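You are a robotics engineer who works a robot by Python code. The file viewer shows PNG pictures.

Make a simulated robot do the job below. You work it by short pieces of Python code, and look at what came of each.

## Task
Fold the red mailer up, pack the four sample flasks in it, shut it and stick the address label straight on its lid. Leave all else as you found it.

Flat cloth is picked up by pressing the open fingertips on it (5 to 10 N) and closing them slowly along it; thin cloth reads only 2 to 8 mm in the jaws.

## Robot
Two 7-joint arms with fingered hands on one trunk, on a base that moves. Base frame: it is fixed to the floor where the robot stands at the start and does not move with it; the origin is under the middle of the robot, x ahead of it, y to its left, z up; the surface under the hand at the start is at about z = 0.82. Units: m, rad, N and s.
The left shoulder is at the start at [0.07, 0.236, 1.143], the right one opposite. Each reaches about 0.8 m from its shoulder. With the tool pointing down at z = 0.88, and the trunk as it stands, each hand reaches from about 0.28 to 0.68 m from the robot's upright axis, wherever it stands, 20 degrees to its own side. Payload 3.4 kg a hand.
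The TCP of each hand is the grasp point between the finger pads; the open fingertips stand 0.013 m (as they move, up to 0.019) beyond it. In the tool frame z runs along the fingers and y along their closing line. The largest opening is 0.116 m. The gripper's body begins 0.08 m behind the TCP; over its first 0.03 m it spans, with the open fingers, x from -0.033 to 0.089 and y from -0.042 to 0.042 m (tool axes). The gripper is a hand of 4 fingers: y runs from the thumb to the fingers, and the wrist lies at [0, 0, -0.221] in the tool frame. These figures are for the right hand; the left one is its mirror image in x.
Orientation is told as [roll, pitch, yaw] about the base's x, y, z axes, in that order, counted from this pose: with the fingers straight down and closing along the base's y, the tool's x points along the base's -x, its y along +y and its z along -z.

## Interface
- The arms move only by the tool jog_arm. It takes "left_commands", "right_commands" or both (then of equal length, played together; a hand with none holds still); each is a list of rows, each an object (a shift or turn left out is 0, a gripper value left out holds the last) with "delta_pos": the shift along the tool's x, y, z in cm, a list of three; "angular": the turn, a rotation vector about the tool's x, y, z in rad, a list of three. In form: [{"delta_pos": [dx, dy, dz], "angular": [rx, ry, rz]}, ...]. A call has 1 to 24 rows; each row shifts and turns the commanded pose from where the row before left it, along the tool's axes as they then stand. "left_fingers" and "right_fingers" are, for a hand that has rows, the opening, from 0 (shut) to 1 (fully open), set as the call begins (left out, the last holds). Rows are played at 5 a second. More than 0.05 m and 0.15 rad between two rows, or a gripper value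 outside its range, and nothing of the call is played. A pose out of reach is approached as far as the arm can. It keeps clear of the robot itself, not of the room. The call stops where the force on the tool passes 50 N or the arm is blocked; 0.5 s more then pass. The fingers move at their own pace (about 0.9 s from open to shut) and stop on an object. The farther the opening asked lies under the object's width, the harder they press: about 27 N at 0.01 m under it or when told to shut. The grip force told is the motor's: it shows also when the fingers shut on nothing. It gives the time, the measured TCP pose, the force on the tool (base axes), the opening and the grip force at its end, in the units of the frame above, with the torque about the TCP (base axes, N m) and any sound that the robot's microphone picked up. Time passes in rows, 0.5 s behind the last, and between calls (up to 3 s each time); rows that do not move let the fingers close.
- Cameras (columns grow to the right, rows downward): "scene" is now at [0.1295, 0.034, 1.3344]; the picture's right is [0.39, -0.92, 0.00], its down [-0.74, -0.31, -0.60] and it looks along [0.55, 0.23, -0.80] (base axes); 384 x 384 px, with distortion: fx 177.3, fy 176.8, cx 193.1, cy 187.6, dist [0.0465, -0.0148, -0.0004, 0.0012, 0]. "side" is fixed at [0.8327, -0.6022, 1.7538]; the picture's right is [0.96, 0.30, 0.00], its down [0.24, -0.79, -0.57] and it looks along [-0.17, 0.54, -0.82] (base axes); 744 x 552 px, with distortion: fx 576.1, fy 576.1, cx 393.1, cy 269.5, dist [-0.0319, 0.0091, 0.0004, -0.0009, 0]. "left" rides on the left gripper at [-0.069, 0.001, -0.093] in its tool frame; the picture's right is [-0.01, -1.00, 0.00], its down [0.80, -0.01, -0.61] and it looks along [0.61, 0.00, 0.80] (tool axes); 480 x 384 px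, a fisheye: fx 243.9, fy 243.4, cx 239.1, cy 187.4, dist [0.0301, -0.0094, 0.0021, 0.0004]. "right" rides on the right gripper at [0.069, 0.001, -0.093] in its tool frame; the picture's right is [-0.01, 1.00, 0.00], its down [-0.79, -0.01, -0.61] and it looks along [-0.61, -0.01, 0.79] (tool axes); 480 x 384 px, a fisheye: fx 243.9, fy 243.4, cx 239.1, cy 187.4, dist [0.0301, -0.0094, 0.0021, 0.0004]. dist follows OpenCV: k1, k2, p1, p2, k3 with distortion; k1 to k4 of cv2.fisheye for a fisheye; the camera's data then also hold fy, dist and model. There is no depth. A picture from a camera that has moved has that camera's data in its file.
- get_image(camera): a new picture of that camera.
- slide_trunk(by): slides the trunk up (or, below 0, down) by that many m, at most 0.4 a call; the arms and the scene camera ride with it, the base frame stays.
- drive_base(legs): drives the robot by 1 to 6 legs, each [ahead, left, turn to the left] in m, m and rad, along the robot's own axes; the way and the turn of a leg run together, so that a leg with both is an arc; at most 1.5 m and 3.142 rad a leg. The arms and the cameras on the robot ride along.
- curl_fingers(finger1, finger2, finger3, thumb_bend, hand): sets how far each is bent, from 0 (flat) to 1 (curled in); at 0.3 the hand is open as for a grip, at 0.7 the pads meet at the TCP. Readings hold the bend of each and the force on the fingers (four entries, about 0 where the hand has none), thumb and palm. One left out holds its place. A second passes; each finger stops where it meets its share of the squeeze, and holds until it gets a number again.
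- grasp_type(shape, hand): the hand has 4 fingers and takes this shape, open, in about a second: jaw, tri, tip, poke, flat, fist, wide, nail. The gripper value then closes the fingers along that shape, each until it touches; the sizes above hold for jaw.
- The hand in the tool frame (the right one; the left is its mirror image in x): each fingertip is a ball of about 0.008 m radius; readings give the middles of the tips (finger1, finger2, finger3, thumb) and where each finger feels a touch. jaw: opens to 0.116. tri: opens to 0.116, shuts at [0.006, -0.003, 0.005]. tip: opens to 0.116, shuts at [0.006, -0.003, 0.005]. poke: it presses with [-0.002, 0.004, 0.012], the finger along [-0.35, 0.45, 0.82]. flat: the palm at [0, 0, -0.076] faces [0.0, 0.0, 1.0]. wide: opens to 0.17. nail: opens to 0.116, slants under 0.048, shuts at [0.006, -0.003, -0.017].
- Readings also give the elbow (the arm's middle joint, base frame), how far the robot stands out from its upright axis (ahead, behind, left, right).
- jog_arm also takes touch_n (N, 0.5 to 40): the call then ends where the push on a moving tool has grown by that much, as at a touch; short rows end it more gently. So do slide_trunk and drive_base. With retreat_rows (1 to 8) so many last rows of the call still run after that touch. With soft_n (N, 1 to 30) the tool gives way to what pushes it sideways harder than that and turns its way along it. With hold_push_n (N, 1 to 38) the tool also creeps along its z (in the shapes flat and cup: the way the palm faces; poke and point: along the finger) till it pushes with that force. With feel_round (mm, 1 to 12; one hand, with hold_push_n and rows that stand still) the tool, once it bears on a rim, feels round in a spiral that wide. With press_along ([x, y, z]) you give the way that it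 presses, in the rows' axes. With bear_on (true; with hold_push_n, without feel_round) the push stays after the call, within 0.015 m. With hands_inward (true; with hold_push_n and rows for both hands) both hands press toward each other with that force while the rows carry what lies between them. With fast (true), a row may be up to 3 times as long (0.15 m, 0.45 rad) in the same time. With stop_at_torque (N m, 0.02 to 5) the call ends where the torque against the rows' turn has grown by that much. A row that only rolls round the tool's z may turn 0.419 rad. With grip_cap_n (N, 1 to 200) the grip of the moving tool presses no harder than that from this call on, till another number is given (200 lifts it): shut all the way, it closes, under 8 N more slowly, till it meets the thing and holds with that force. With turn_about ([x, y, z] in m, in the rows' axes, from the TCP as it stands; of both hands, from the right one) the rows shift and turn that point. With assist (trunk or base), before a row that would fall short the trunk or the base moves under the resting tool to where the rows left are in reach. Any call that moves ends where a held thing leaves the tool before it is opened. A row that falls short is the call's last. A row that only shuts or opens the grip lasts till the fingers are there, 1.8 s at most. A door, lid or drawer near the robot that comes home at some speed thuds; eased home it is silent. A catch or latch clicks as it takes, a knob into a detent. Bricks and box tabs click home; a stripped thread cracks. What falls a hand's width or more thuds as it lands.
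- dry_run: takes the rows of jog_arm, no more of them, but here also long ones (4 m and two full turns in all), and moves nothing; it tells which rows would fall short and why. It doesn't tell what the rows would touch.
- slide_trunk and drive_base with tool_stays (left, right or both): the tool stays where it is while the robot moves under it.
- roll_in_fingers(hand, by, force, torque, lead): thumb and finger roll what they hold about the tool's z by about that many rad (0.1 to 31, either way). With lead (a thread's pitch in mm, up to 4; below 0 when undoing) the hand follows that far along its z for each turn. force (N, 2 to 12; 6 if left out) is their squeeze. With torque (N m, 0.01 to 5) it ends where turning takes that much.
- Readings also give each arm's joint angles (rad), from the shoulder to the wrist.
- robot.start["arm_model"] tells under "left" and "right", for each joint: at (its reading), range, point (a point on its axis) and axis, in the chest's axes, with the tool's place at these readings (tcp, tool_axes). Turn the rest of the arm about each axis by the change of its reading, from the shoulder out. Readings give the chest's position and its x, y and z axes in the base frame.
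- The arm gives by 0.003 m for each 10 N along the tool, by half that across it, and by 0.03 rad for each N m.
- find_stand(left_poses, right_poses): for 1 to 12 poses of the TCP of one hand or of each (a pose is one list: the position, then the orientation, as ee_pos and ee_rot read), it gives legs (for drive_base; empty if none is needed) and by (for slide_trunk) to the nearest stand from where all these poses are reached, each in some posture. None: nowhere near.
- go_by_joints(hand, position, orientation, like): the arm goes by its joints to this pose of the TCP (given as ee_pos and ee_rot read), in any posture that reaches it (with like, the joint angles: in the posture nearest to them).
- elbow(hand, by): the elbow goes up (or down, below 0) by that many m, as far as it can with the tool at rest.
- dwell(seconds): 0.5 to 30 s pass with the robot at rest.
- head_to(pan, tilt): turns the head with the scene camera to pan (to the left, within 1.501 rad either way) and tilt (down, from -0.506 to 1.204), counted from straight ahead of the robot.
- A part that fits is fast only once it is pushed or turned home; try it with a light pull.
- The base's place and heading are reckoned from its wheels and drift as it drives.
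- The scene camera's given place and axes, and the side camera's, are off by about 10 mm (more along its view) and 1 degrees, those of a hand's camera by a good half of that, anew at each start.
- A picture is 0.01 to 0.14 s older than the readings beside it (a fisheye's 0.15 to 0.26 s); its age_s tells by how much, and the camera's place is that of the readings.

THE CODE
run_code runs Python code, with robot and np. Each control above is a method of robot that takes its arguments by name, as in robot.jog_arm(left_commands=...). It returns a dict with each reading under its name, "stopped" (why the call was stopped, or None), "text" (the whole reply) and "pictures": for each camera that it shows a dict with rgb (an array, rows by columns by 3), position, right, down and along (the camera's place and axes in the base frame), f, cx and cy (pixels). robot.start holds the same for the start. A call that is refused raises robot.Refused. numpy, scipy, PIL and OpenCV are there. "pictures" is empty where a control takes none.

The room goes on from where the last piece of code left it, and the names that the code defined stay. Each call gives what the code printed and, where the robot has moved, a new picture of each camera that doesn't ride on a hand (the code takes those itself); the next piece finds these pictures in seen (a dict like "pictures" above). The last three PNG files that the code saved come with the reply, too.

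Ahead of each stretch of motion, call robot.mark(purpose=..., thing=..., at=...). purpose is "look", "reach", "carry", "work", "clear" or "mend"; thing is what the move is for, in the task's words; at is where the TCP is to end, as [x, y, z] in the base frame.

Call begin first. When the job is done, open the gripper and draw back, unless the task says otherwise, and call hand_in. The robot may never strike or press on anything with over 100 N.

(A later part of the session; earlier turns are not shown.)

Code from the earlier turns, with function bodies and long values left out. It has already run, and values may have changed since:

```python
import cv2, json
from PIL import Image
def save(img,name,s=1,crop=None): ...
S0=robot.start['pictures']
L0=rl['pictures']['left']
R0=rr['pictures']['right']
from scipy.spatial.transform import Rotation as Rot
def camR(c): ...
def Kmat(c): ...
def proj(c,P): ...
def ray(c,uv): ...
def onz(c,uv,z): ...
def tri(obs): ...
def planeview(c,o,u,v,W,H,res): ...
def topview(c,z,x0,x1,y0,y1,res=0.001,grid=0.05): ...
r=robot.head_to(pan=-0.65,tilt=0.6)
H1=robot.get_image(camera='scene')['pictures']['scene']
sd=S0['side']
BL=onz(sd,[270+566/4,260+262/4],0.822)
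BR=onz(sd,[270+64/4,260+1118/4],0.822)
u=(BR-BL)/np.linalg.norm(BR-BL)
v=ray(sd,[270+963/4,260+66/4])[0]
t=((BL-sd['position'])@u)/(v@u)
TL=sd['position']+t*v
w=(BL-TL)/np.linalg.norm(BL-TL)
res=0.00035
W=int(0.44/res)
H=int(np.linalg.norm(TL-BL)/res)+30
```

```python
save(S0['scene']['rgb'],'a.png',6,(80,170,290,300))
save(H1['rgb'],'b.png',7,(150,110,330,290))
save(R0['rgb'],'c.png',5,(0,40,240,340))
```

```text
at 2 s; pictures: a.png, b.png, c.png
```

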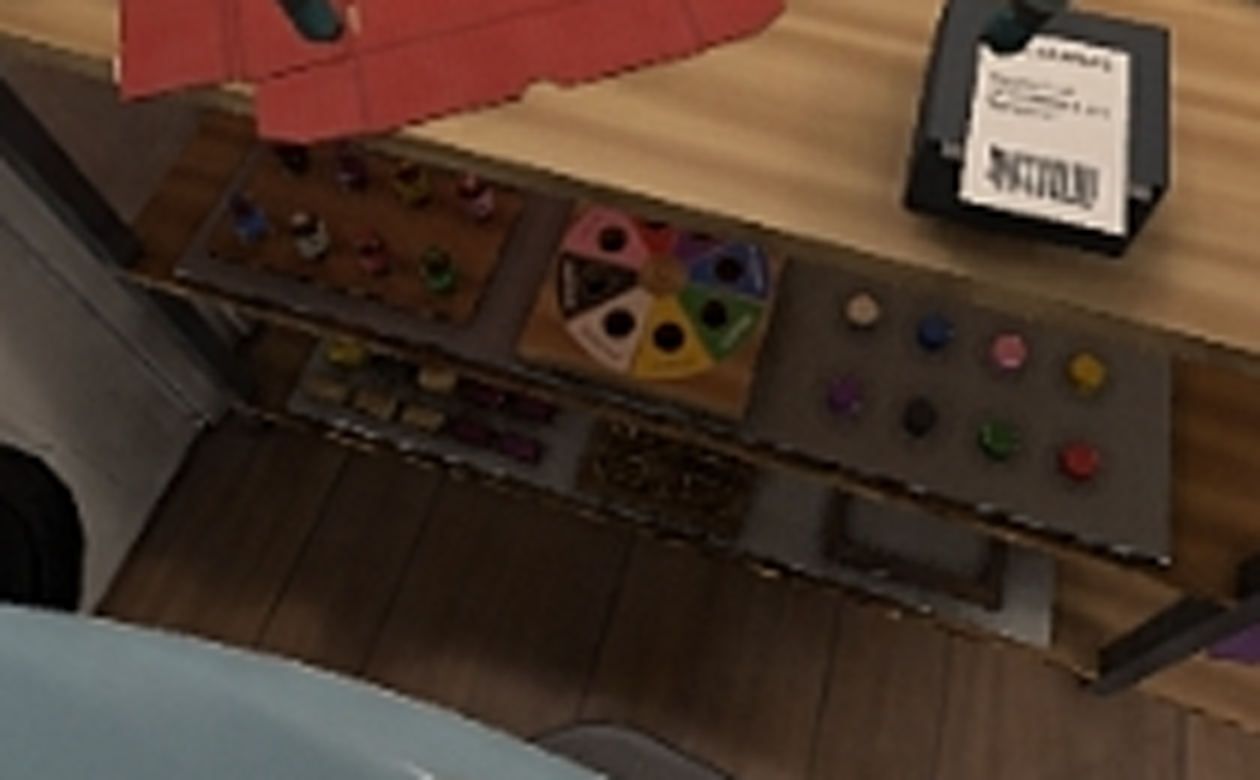

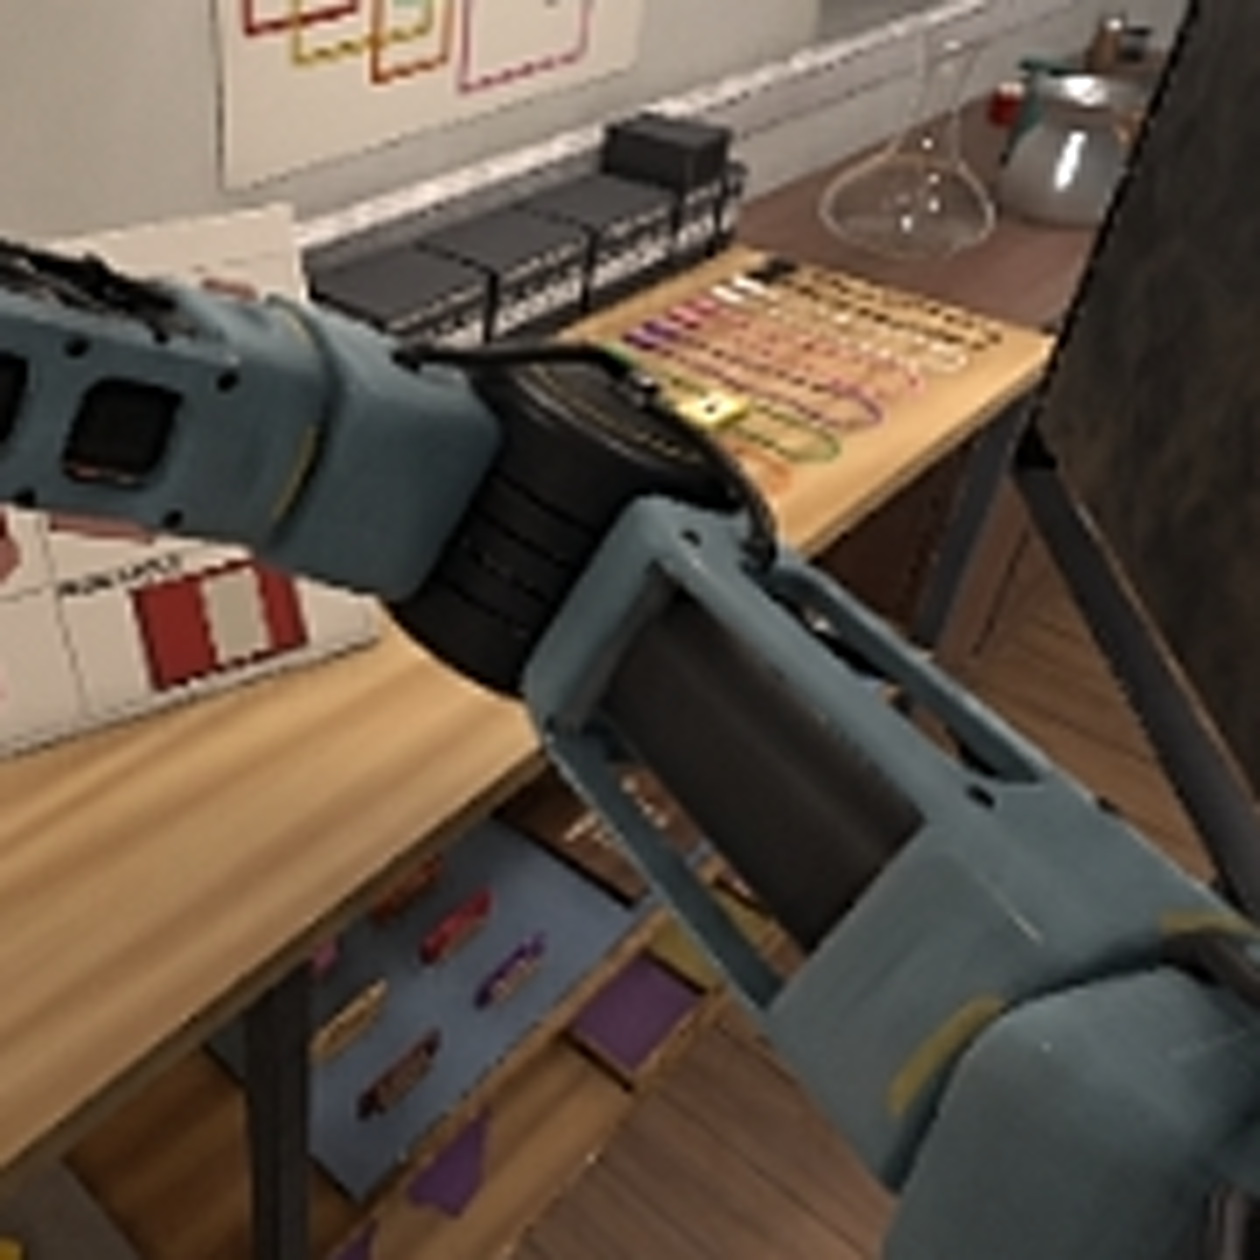

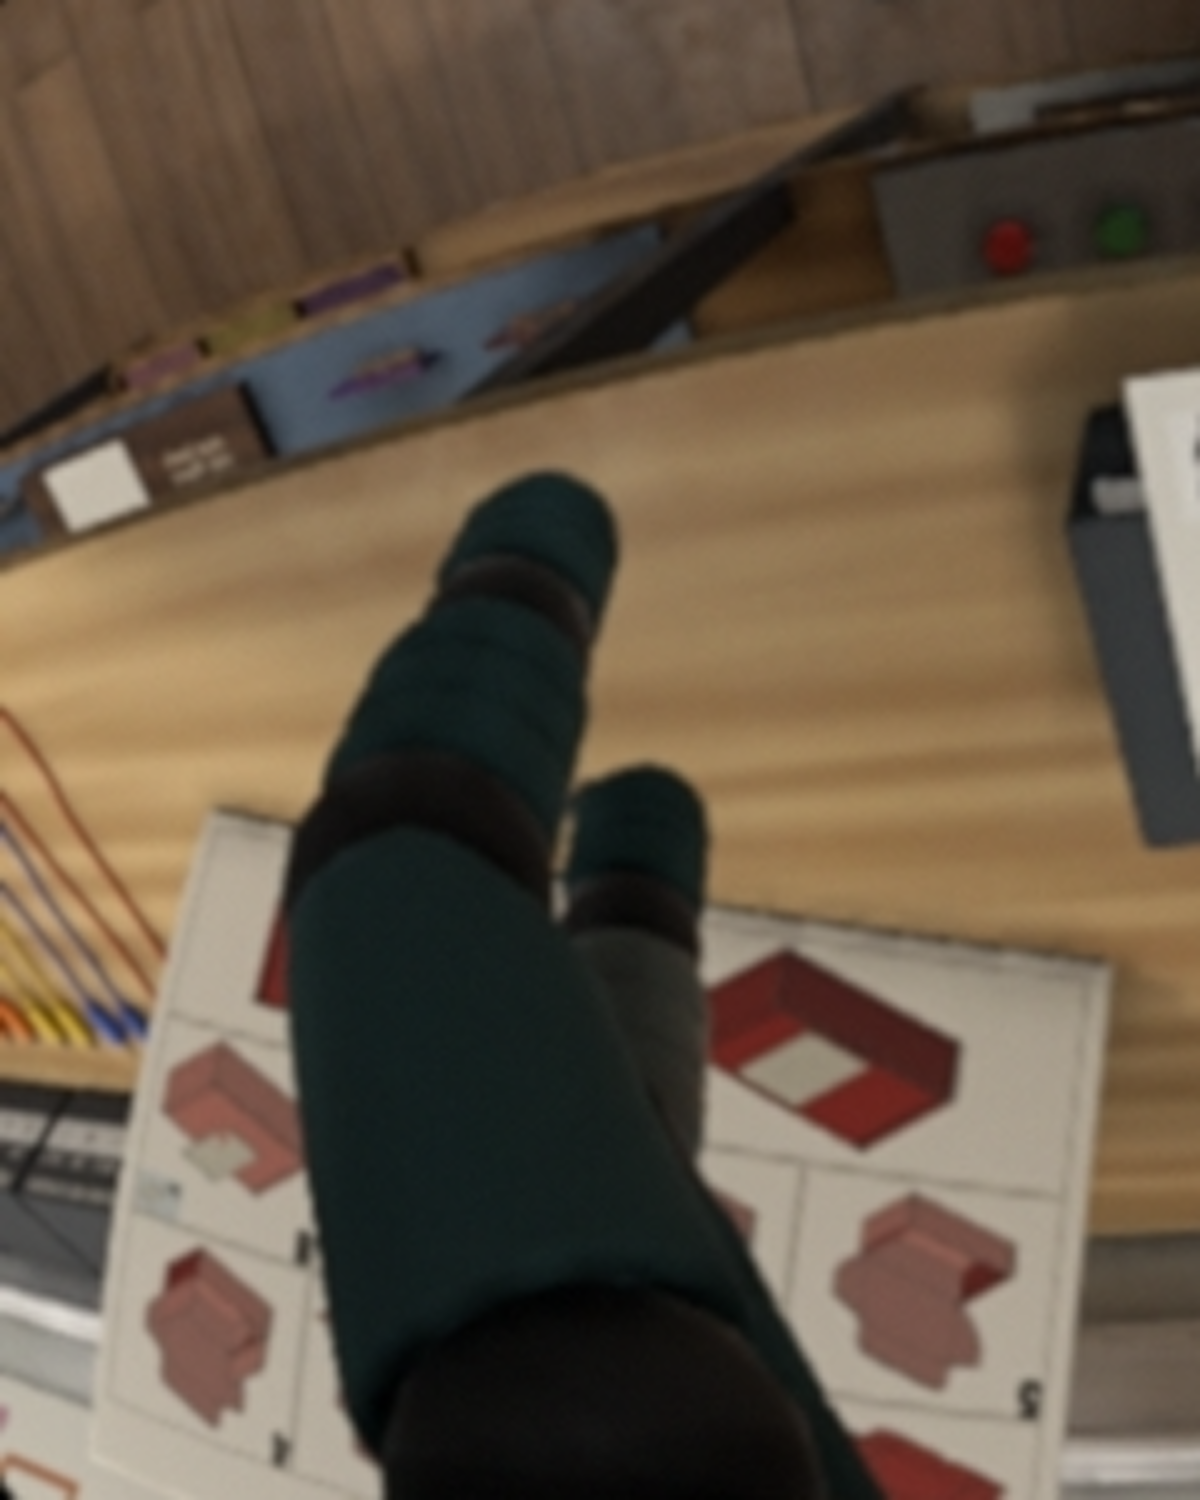

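```python
save(S0['side']['rgb'],'a.png',9,(260,200,390,320))
save(S0['scene']['rgb'],'b.png',10,(210,130,310,230))
save(H1['rgb'],'c.png',9,(40,200,170,330))
```

```text
at 2 s; pictures: a.png, b.png, c.png
```

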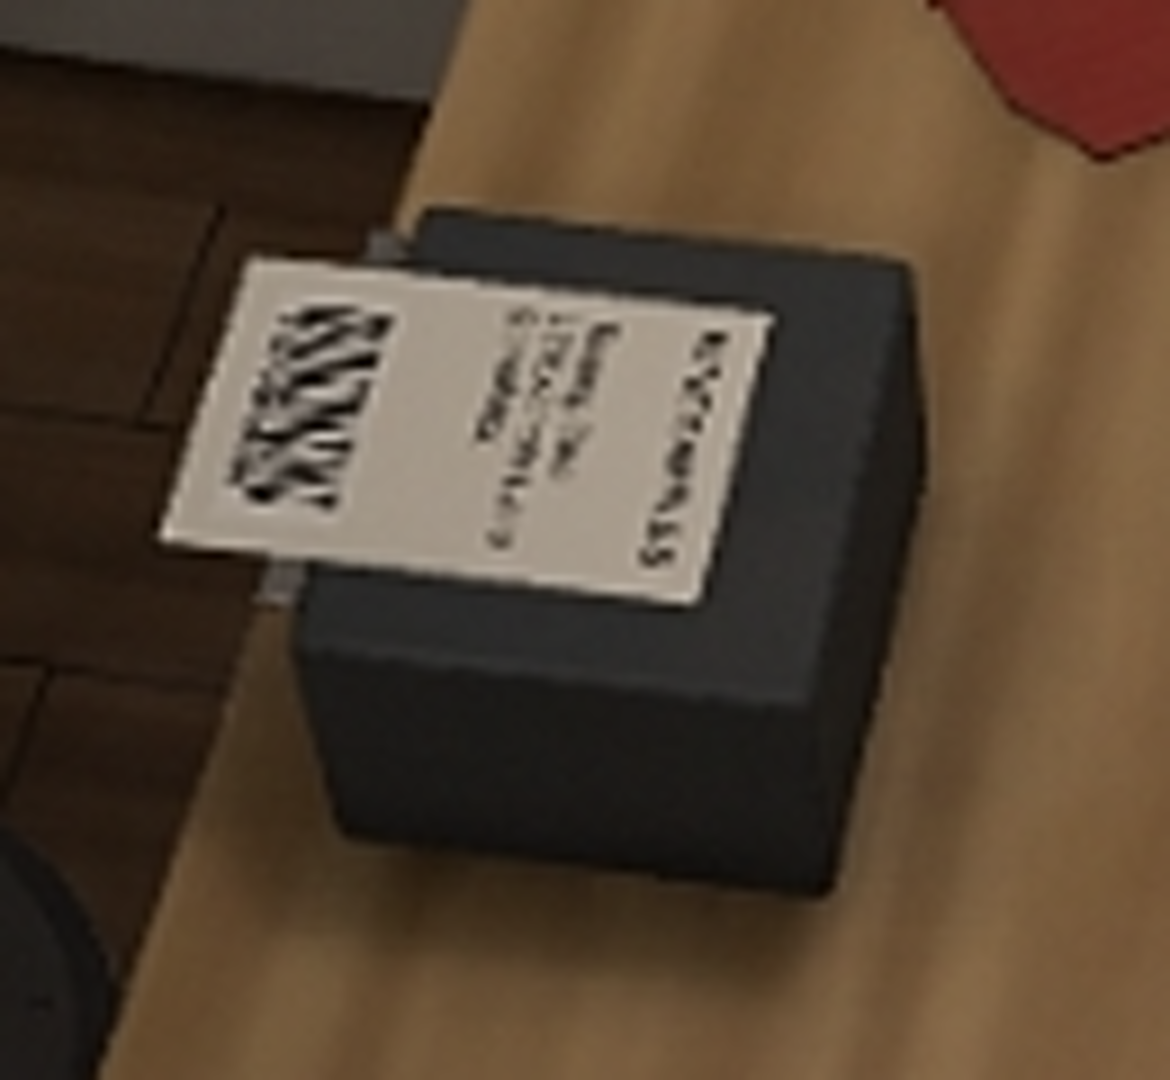

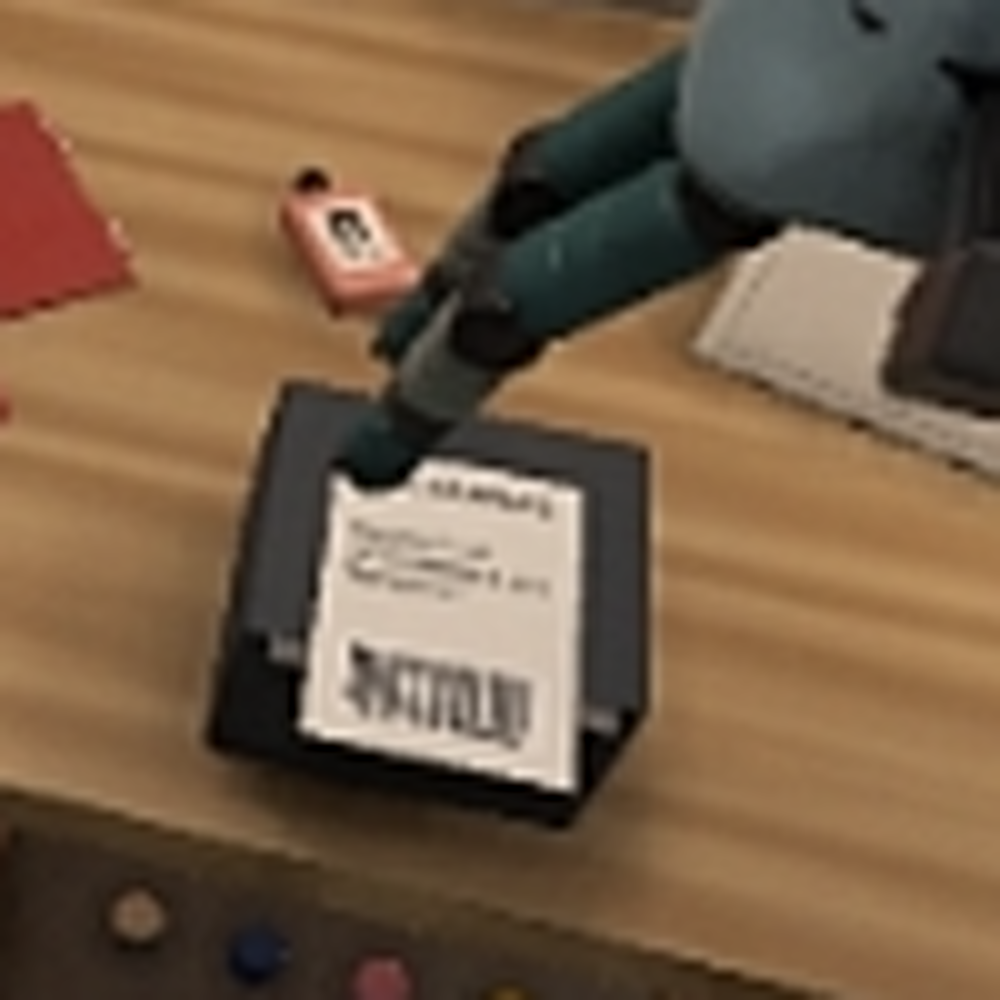

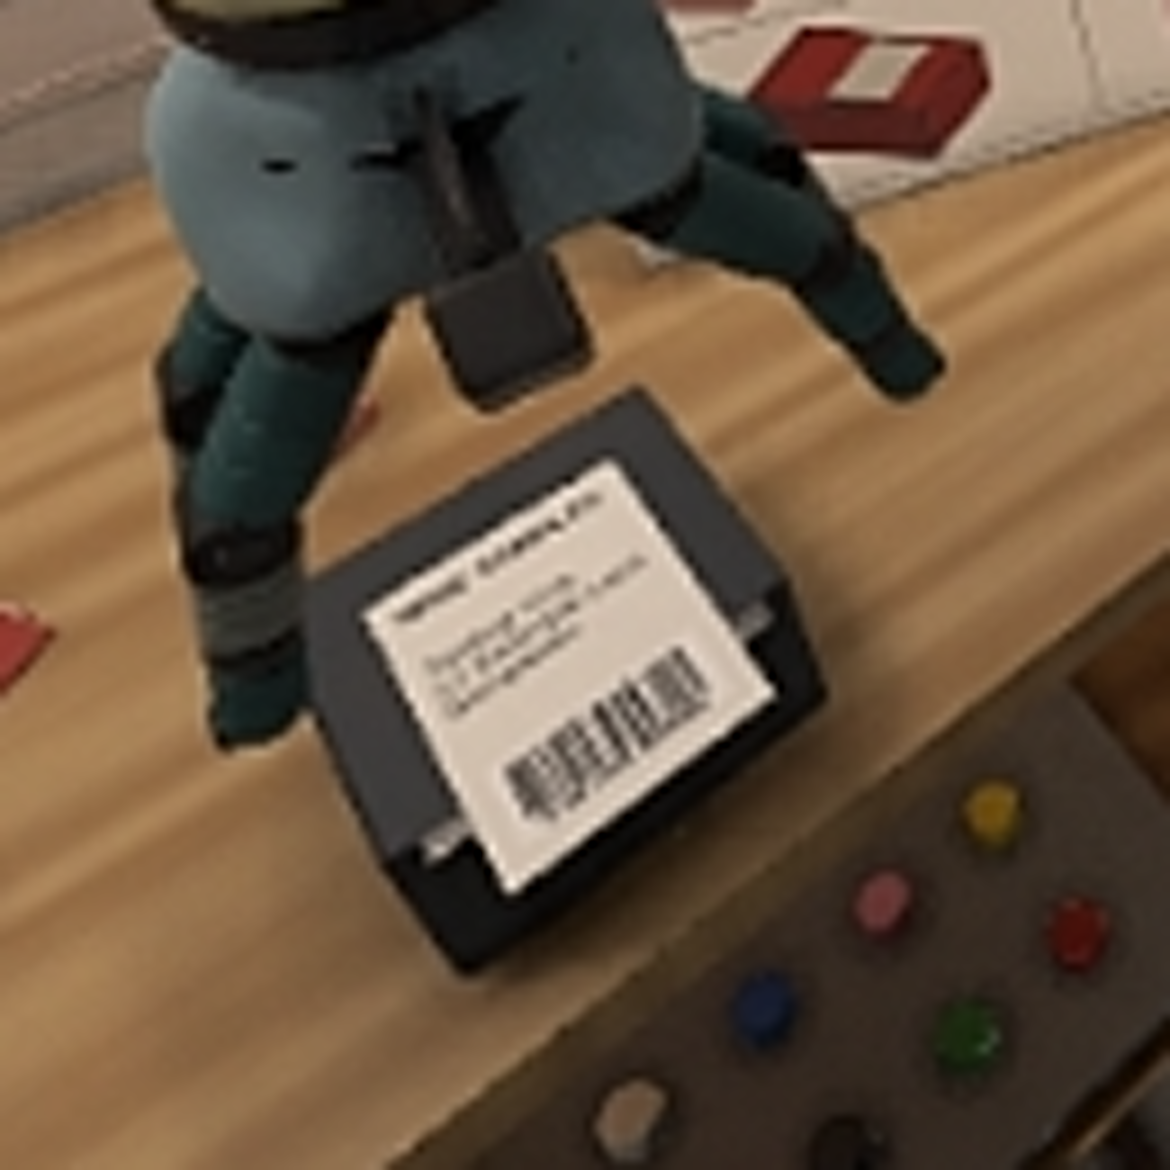

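```python
def pic(cam,n=1):
    ps=[robot.get_image(camera=cam)['pictures'][cam] for _ in range(n)]
    c=dict(ps[-1]); c['rgb']=np.clip(np.mean([np.array(p['rgb'],float) for p in ps],0)+0.5,0,255).astype(np.uint8)
    return c
SD=pic('side',6)
print('door bottom',onz(sd,[[200,197],[305,211]],0.0))
print('door bottom L0',onz(L0,np.array([[365,160],[445,460],[545,750]])/2.5,0.0))
print('table corners',onz(sd,[[366,45],[545,64],[193,551],[529,545]],0.82))
print('base',onz(L0,np.array([[800,180],[660,300],[928,280]])/2.5,0.2))
print('tripod feet',onz(L0,np.array([[943,120],[1098,232],[645,593]])/2.5,0.0))
def enh(im,lo=20,hi=170):
    return np.clip((im.astype(float)-lo)/(hi-lo)*255,0,255).astype(np.uint8)
save(enh(topview(SD,0.822,0.33,0.87,0.08,0.70,res=0.0005,grid=0.05)),'a.png')
save(enh(SD['rgb']),'b.png',6,(320,75,540,245))
```

```text
door bottom [[-0.38004087  0.66462671  0.        ]
 [ 0.05703315  0.72081638  0.        ]]
door bottom L0 [[ 0.25147799  0.74981438  0.        ]
 [-0.43843524  0.67302827  0.        ]
 [-1.89291297  0.51368776  0.        ]]
table corners [[ 0.3542114   0.69860258  0.82      ]
 [ 0.83114891  0.76054486  0.82      ]
 [ 0.50888726 -0.55867089  0.82      ]
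 [ 0.98347049 -0.40327097  0.82      ]]
base [[ 0.24750648  0.01599369  0.2       ]
 [ 0.03591542  0.22053192  0.2       ]
 [ 0.10463746 -0.24448732  0.2       ]]
tripod feet [[ 0.37442456 -0.3280447   0.        ]
 [ 0.22136381 -0.80672756  0.        ]
 [-0.90075017  0.17856255  0.        ]]
at 2 s; pictures: a.png, b.png
```

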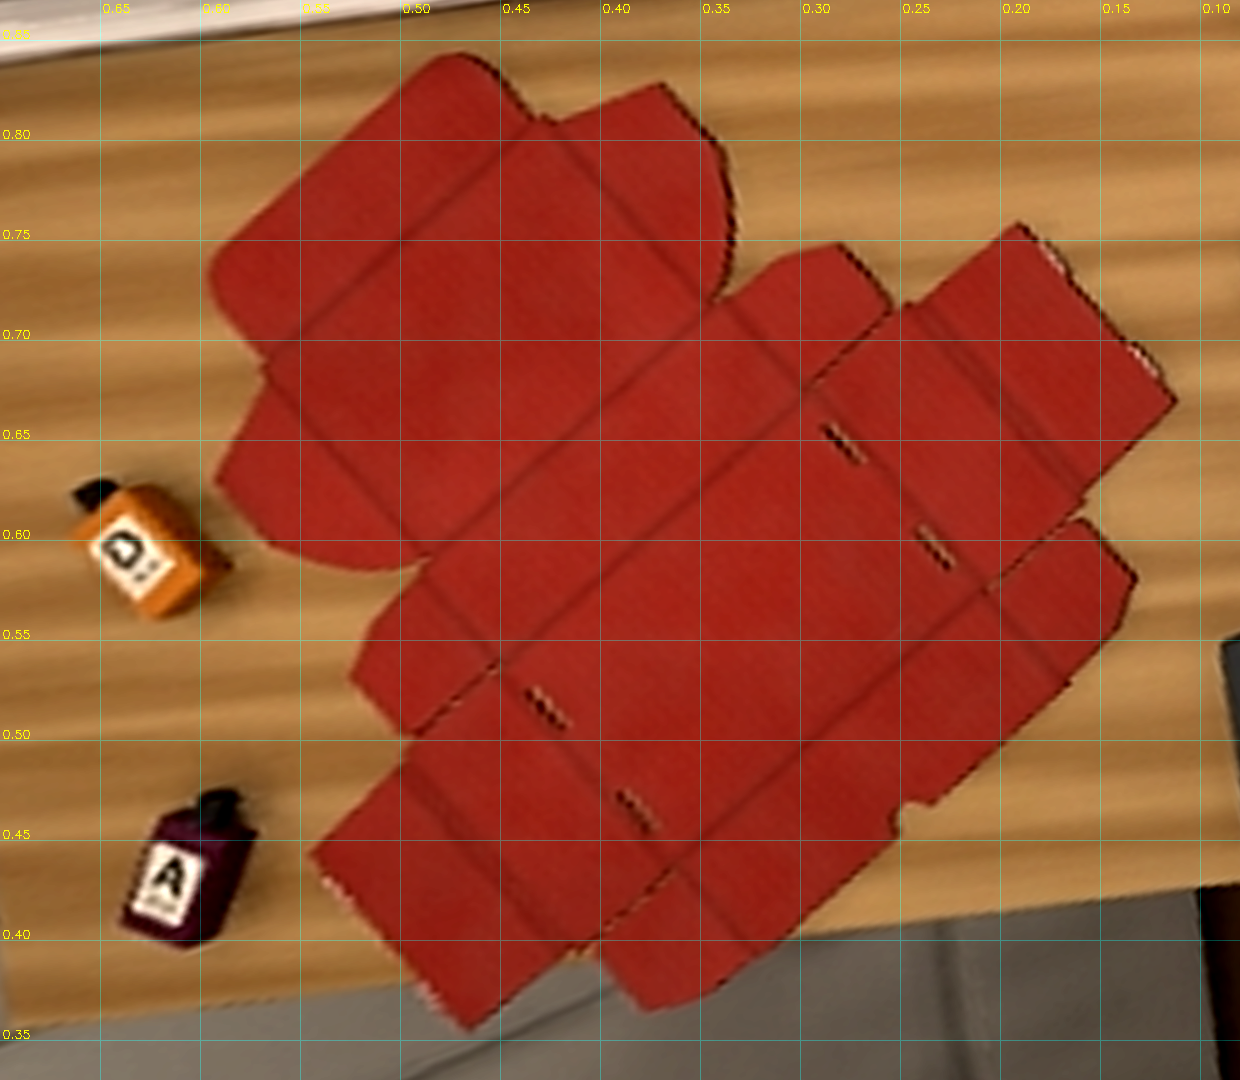

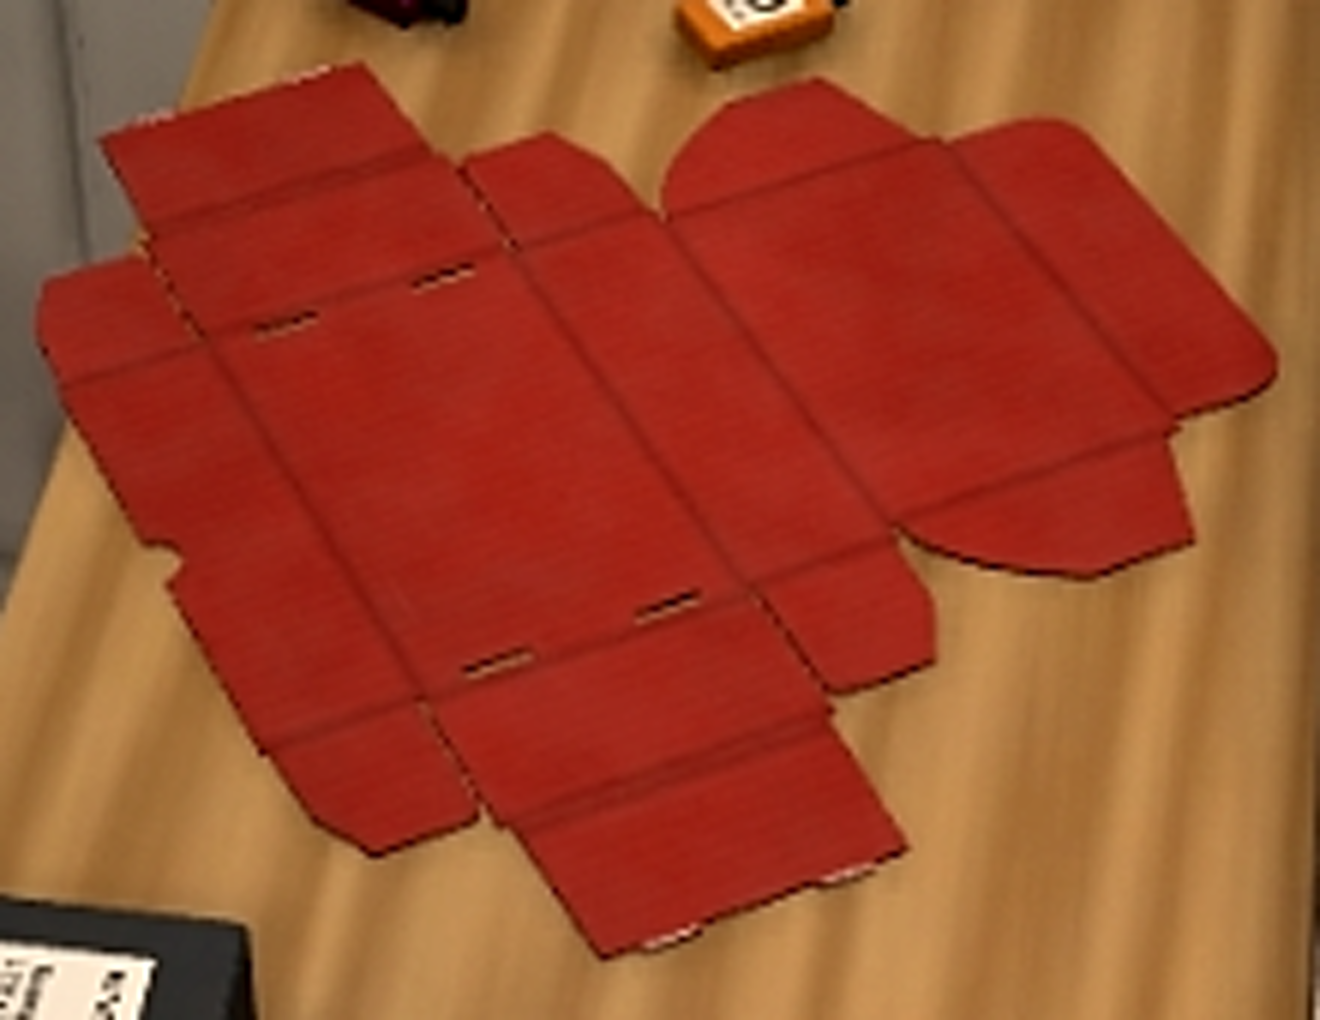

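```python
save(enh(SD['rgb']),'a.png',11,(360,45,475,100))
save(enh(SD['rgb']),'b.png',3,(300,230,560,552))
save(enh(L0['rgb'],10,220),'c.png',7,(0,0,150,120))
```

```text
at 2 s; pictures: a.png, b.png, c.png
```

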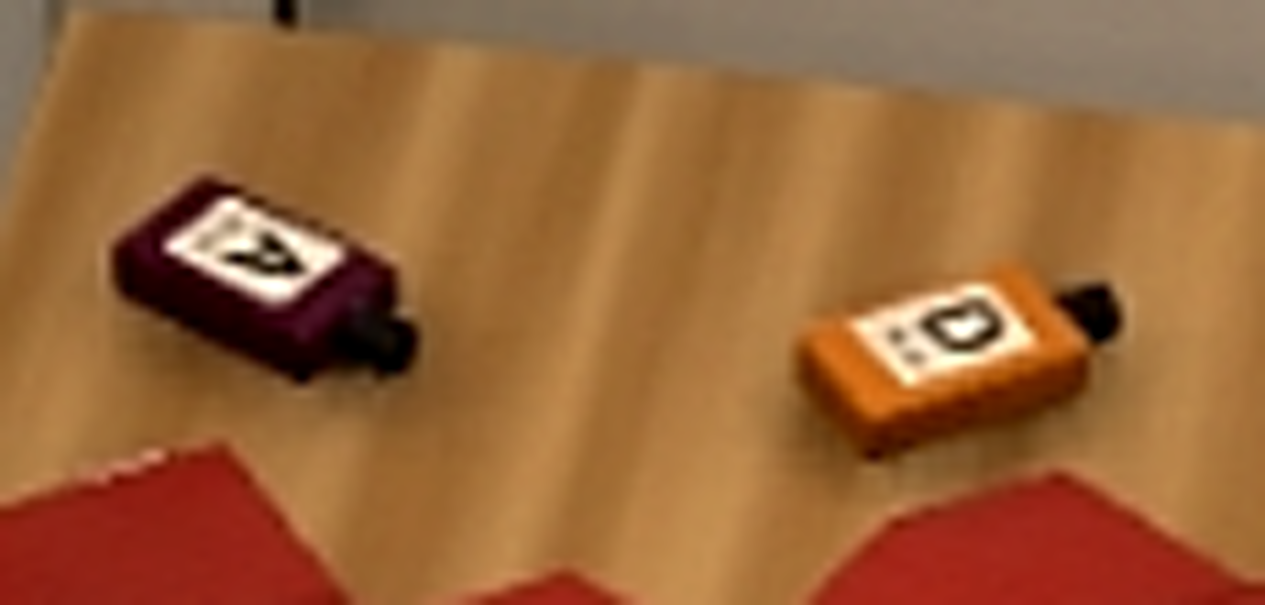

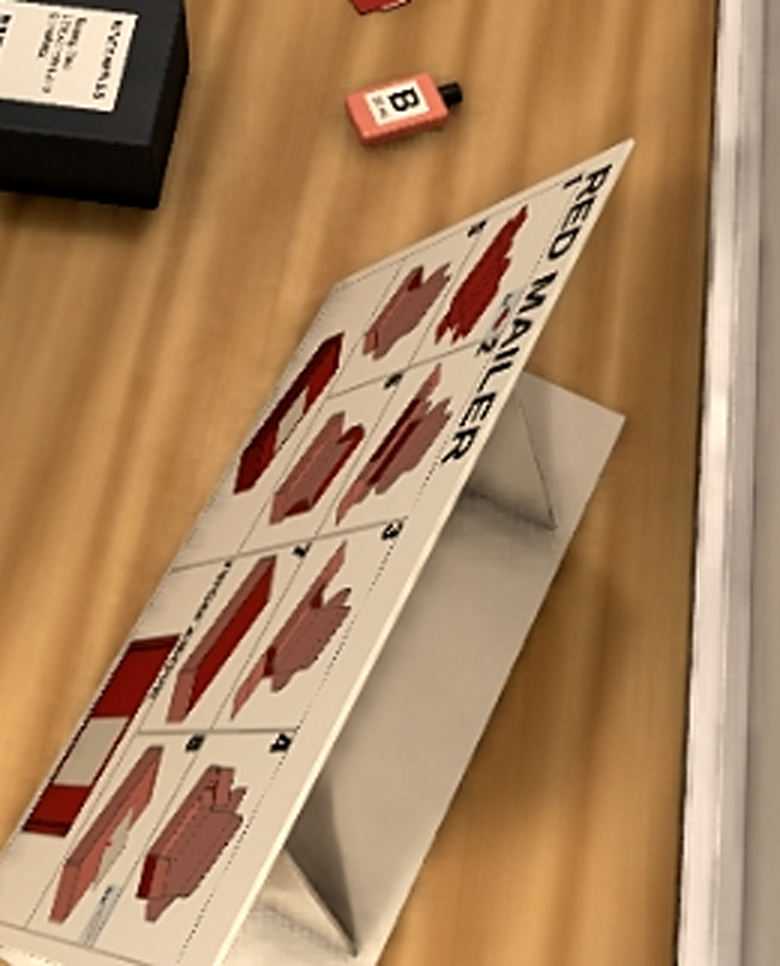

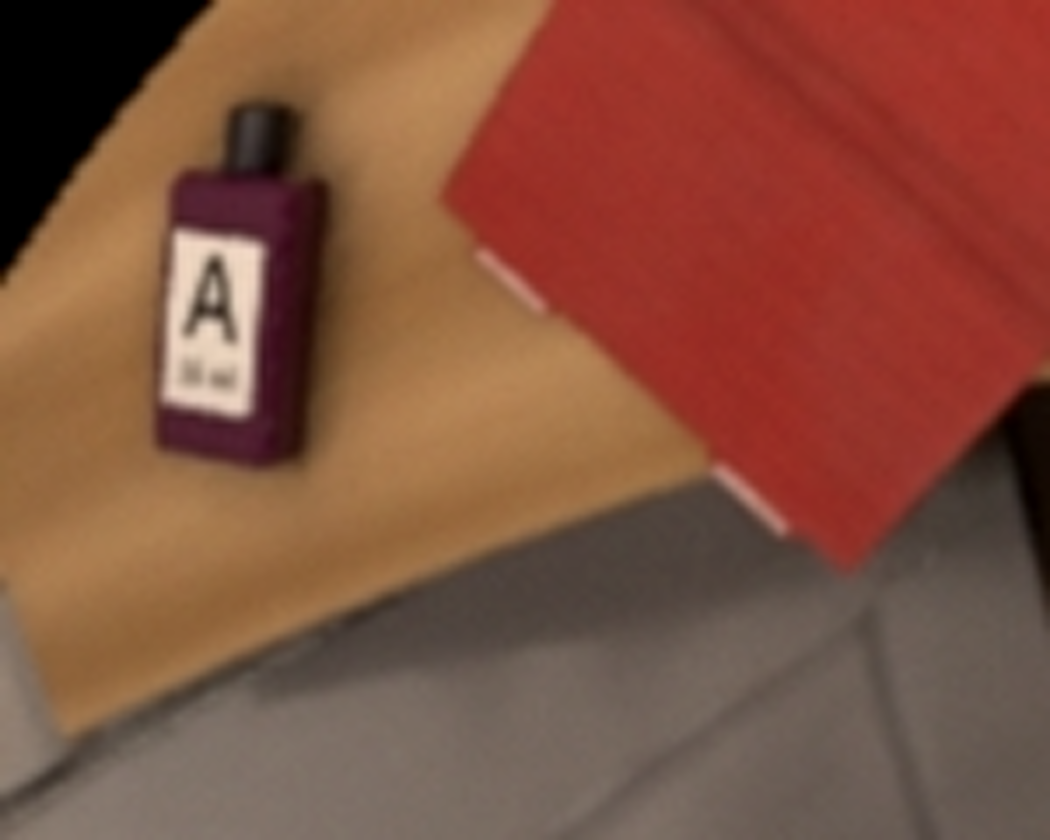

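```python
save(topview(R0,0.822,0.35,1.15,-1.6,-0.1,res=0.0012,grid=0.1),'a.png')
save(topview(H1,0.822,0.35,1.15,-1.6,-0.1,res=0.0012,grid=0.1),'b.png')
```

```text
at 2 s; pictures: a.png, b.png
```

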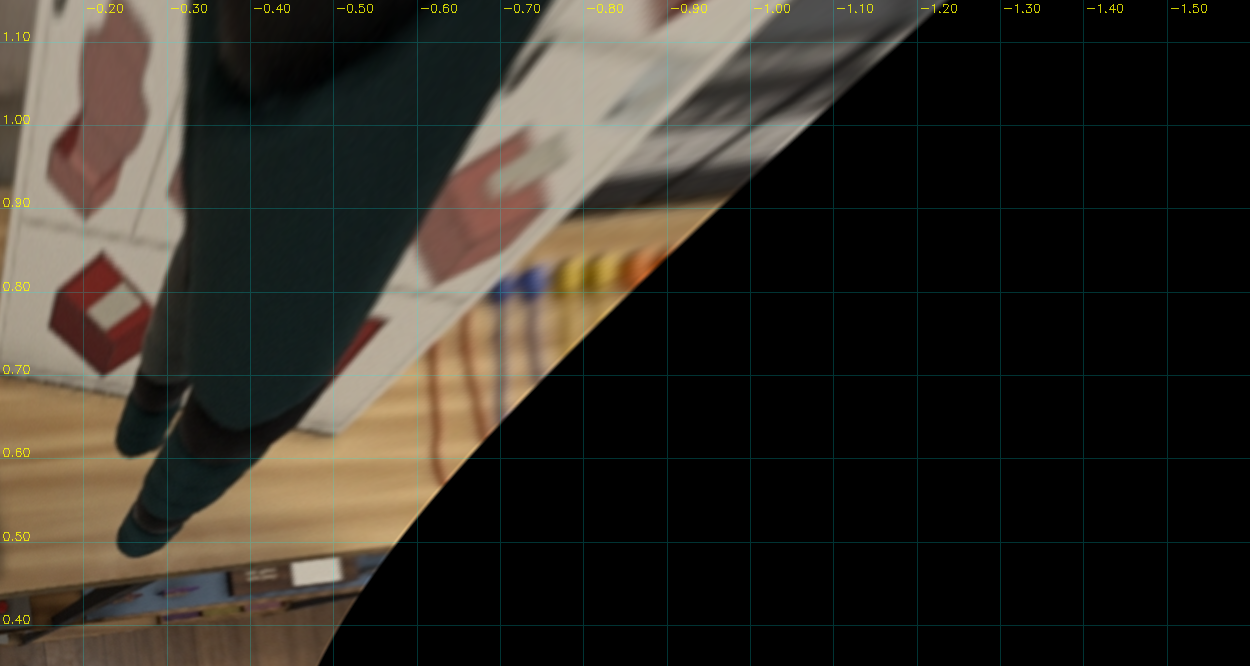

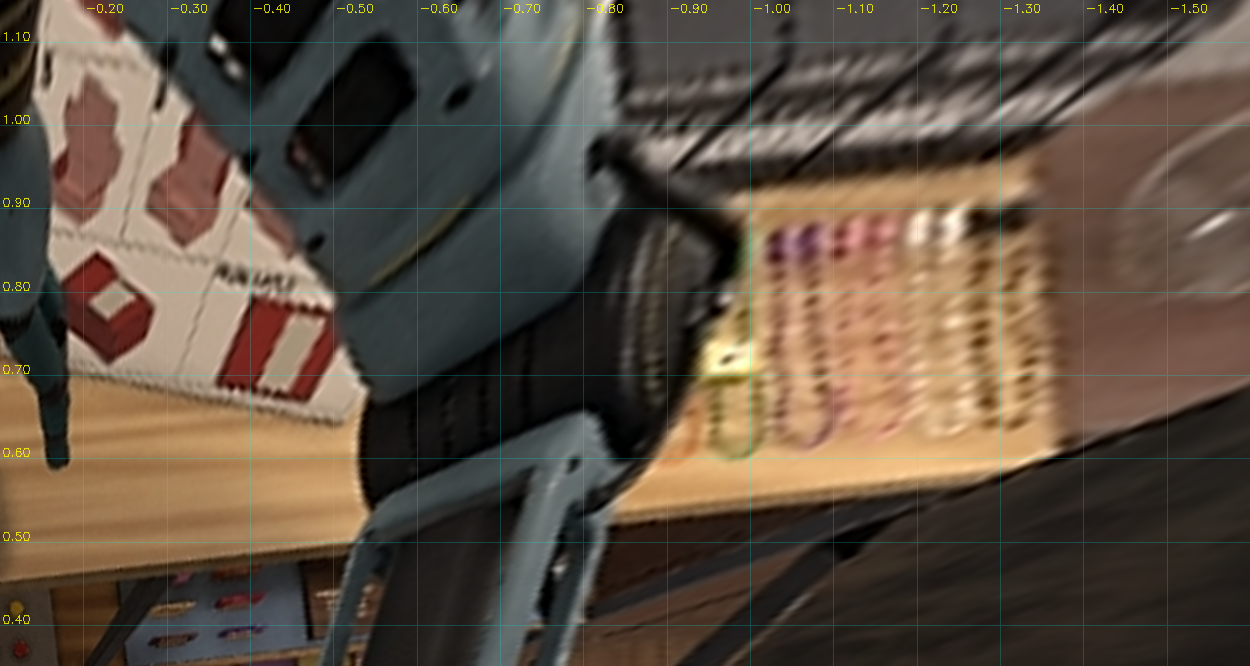

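```python
AM=robot.start['arm_model']
R_0=np.diag([-1.,1.,-1.])
def rpy2R(r): return Rot.from_euler('xyz',r).as_matrix()@R_0
def R2rpy(R): return Rot.from_matrix(R@R_0.T).as_euler('xyz')
def fk(h,q):
    m=AM[h]; R=np.eye(3); p=np.zeros(3); pts=[]; axs=[]
    for i in range(7):
        a=np.array(m['axis'][i]); a=a/np.linalg.norm(a); o=np.array(m['point'][i])
        pts.append(R@o+p); axs.append(R@a)
        Ri=Rot.from_rotvec(a*(q[i]-m['at'][i])).as_matrix()
        p=p+R@(o-Ri@o); R=R@Ri
    return R@np.array(m['tcp'])+p, R@np.array(m['tool_axes']).T, np.array(pts), np.array(axs)
st=robot.start
C=np.array(st['chest position']); CA=np.array(st['chest axes']); print(CA)
for h in ['left','right']:
    p,R,pts,axs=fk(h,st[h+'_joint angles']); print(C+CA.T@p, C+CA@p, st[h+'_ee_pos'], C+pts[3], st[h+'_elbow'])
th=np.radians(6.9); nT=np.array([np.cos(th),np.sin(th),0]); tT=np.array([-np.sin(th),np.cos(th),0])
for uv in [(1,271),(12,216)]:
    v=ray(L0,uv)[0]
    for tt in (0.66,0.71): print(uv,tt,L0['position']+v*(tt-L0['position']@tT)/(v@tT))
def tool2w(s,h,P): return np.array(s[h+'_ee_pos'])+np.asarray(P)@rpy2R(s[h+'_ee_rot']).T
def overlay(c,P,s=1,crop=None,col=(0,255,0),im=None):
    a=np.array(c['rgb']) if im is None else im
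    if im is None:
        if crop: a=a[crop[1]:crop[3],crop[0]:crop[2]]
        a=cv2.resize(a,None,fx=s,fy=s,interpolation=cv2.INTER_CUBIC)
    o=np.array(crop[:2]) if crop else np.zeros(2)
    for uv in proj(c,np.asarray(P).reshape(-1,3)):
        if np.all(np.isfinite(uv)): cv2.circle(a,tuple(int(x) for x in (uv-o+0.5)*s-0.5),3,col,-1)
    return a
def fingerpts(): return np.array([[sx*0.019,sy*y,z] for sx in(1,-1) for sy in (1,-1) for y,z in [(0.028,-0.085),(0.055,-0.04),(0.065,-0.01),(0.066,0.005)]])
Image.fromarray(overlay(H1,tool2w(r,'right',fingerpts()),9,(40,160,170,300))).save('a.png')
Image.fromarray(overlay(R0,tool2w(st,'right',fingerpts()),2.5)).save('b.png')
Image.fromarray(overlay(dict(SD,rgb=enh(SD['rgb'],0,150)),np.r_[tool2w(st,'right',fingerpts()),tool2w(st,'left',fingerpts())],5,(170,0,350,240))).save('c.png')
```

```text
[[ 1.      0.     -0.0023]
 [ 0.      1.     -0.0011]
 [ 0.0023  0.0011  1.    ]]
[0.3303406  0.32530197 1.03236678] [0.33084531 0.32554335 1.03459058] [0.3328, 0.3271, 1.0314] [0.12160077 0.50439815 1.12257819] [0.1224, 0.5044, 1.1215]
[ 0.4055563  -0.052173    1.05937068] [ 0.40593791 -0.05199049  1.06110968] [0.4081, -0.0503, 1.0591] [ 0.33291412 -0.31756882  1.14982018] [0.3349, -0.3168, 1.1483]
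(1, 271) 0.66 [0.15215979 0.68322839 1.01024478]
(1, 271) 0.71 [0.11972376 0.72966797 0.99546312]
(12, 216) 0.66 [0.19119083 0.68795166 0.92908198]
(12, 216) 0.71 [0.16384449 0.73500716 0.90371659]
at 2 s; pictures: a.png, b.png, c.png
```

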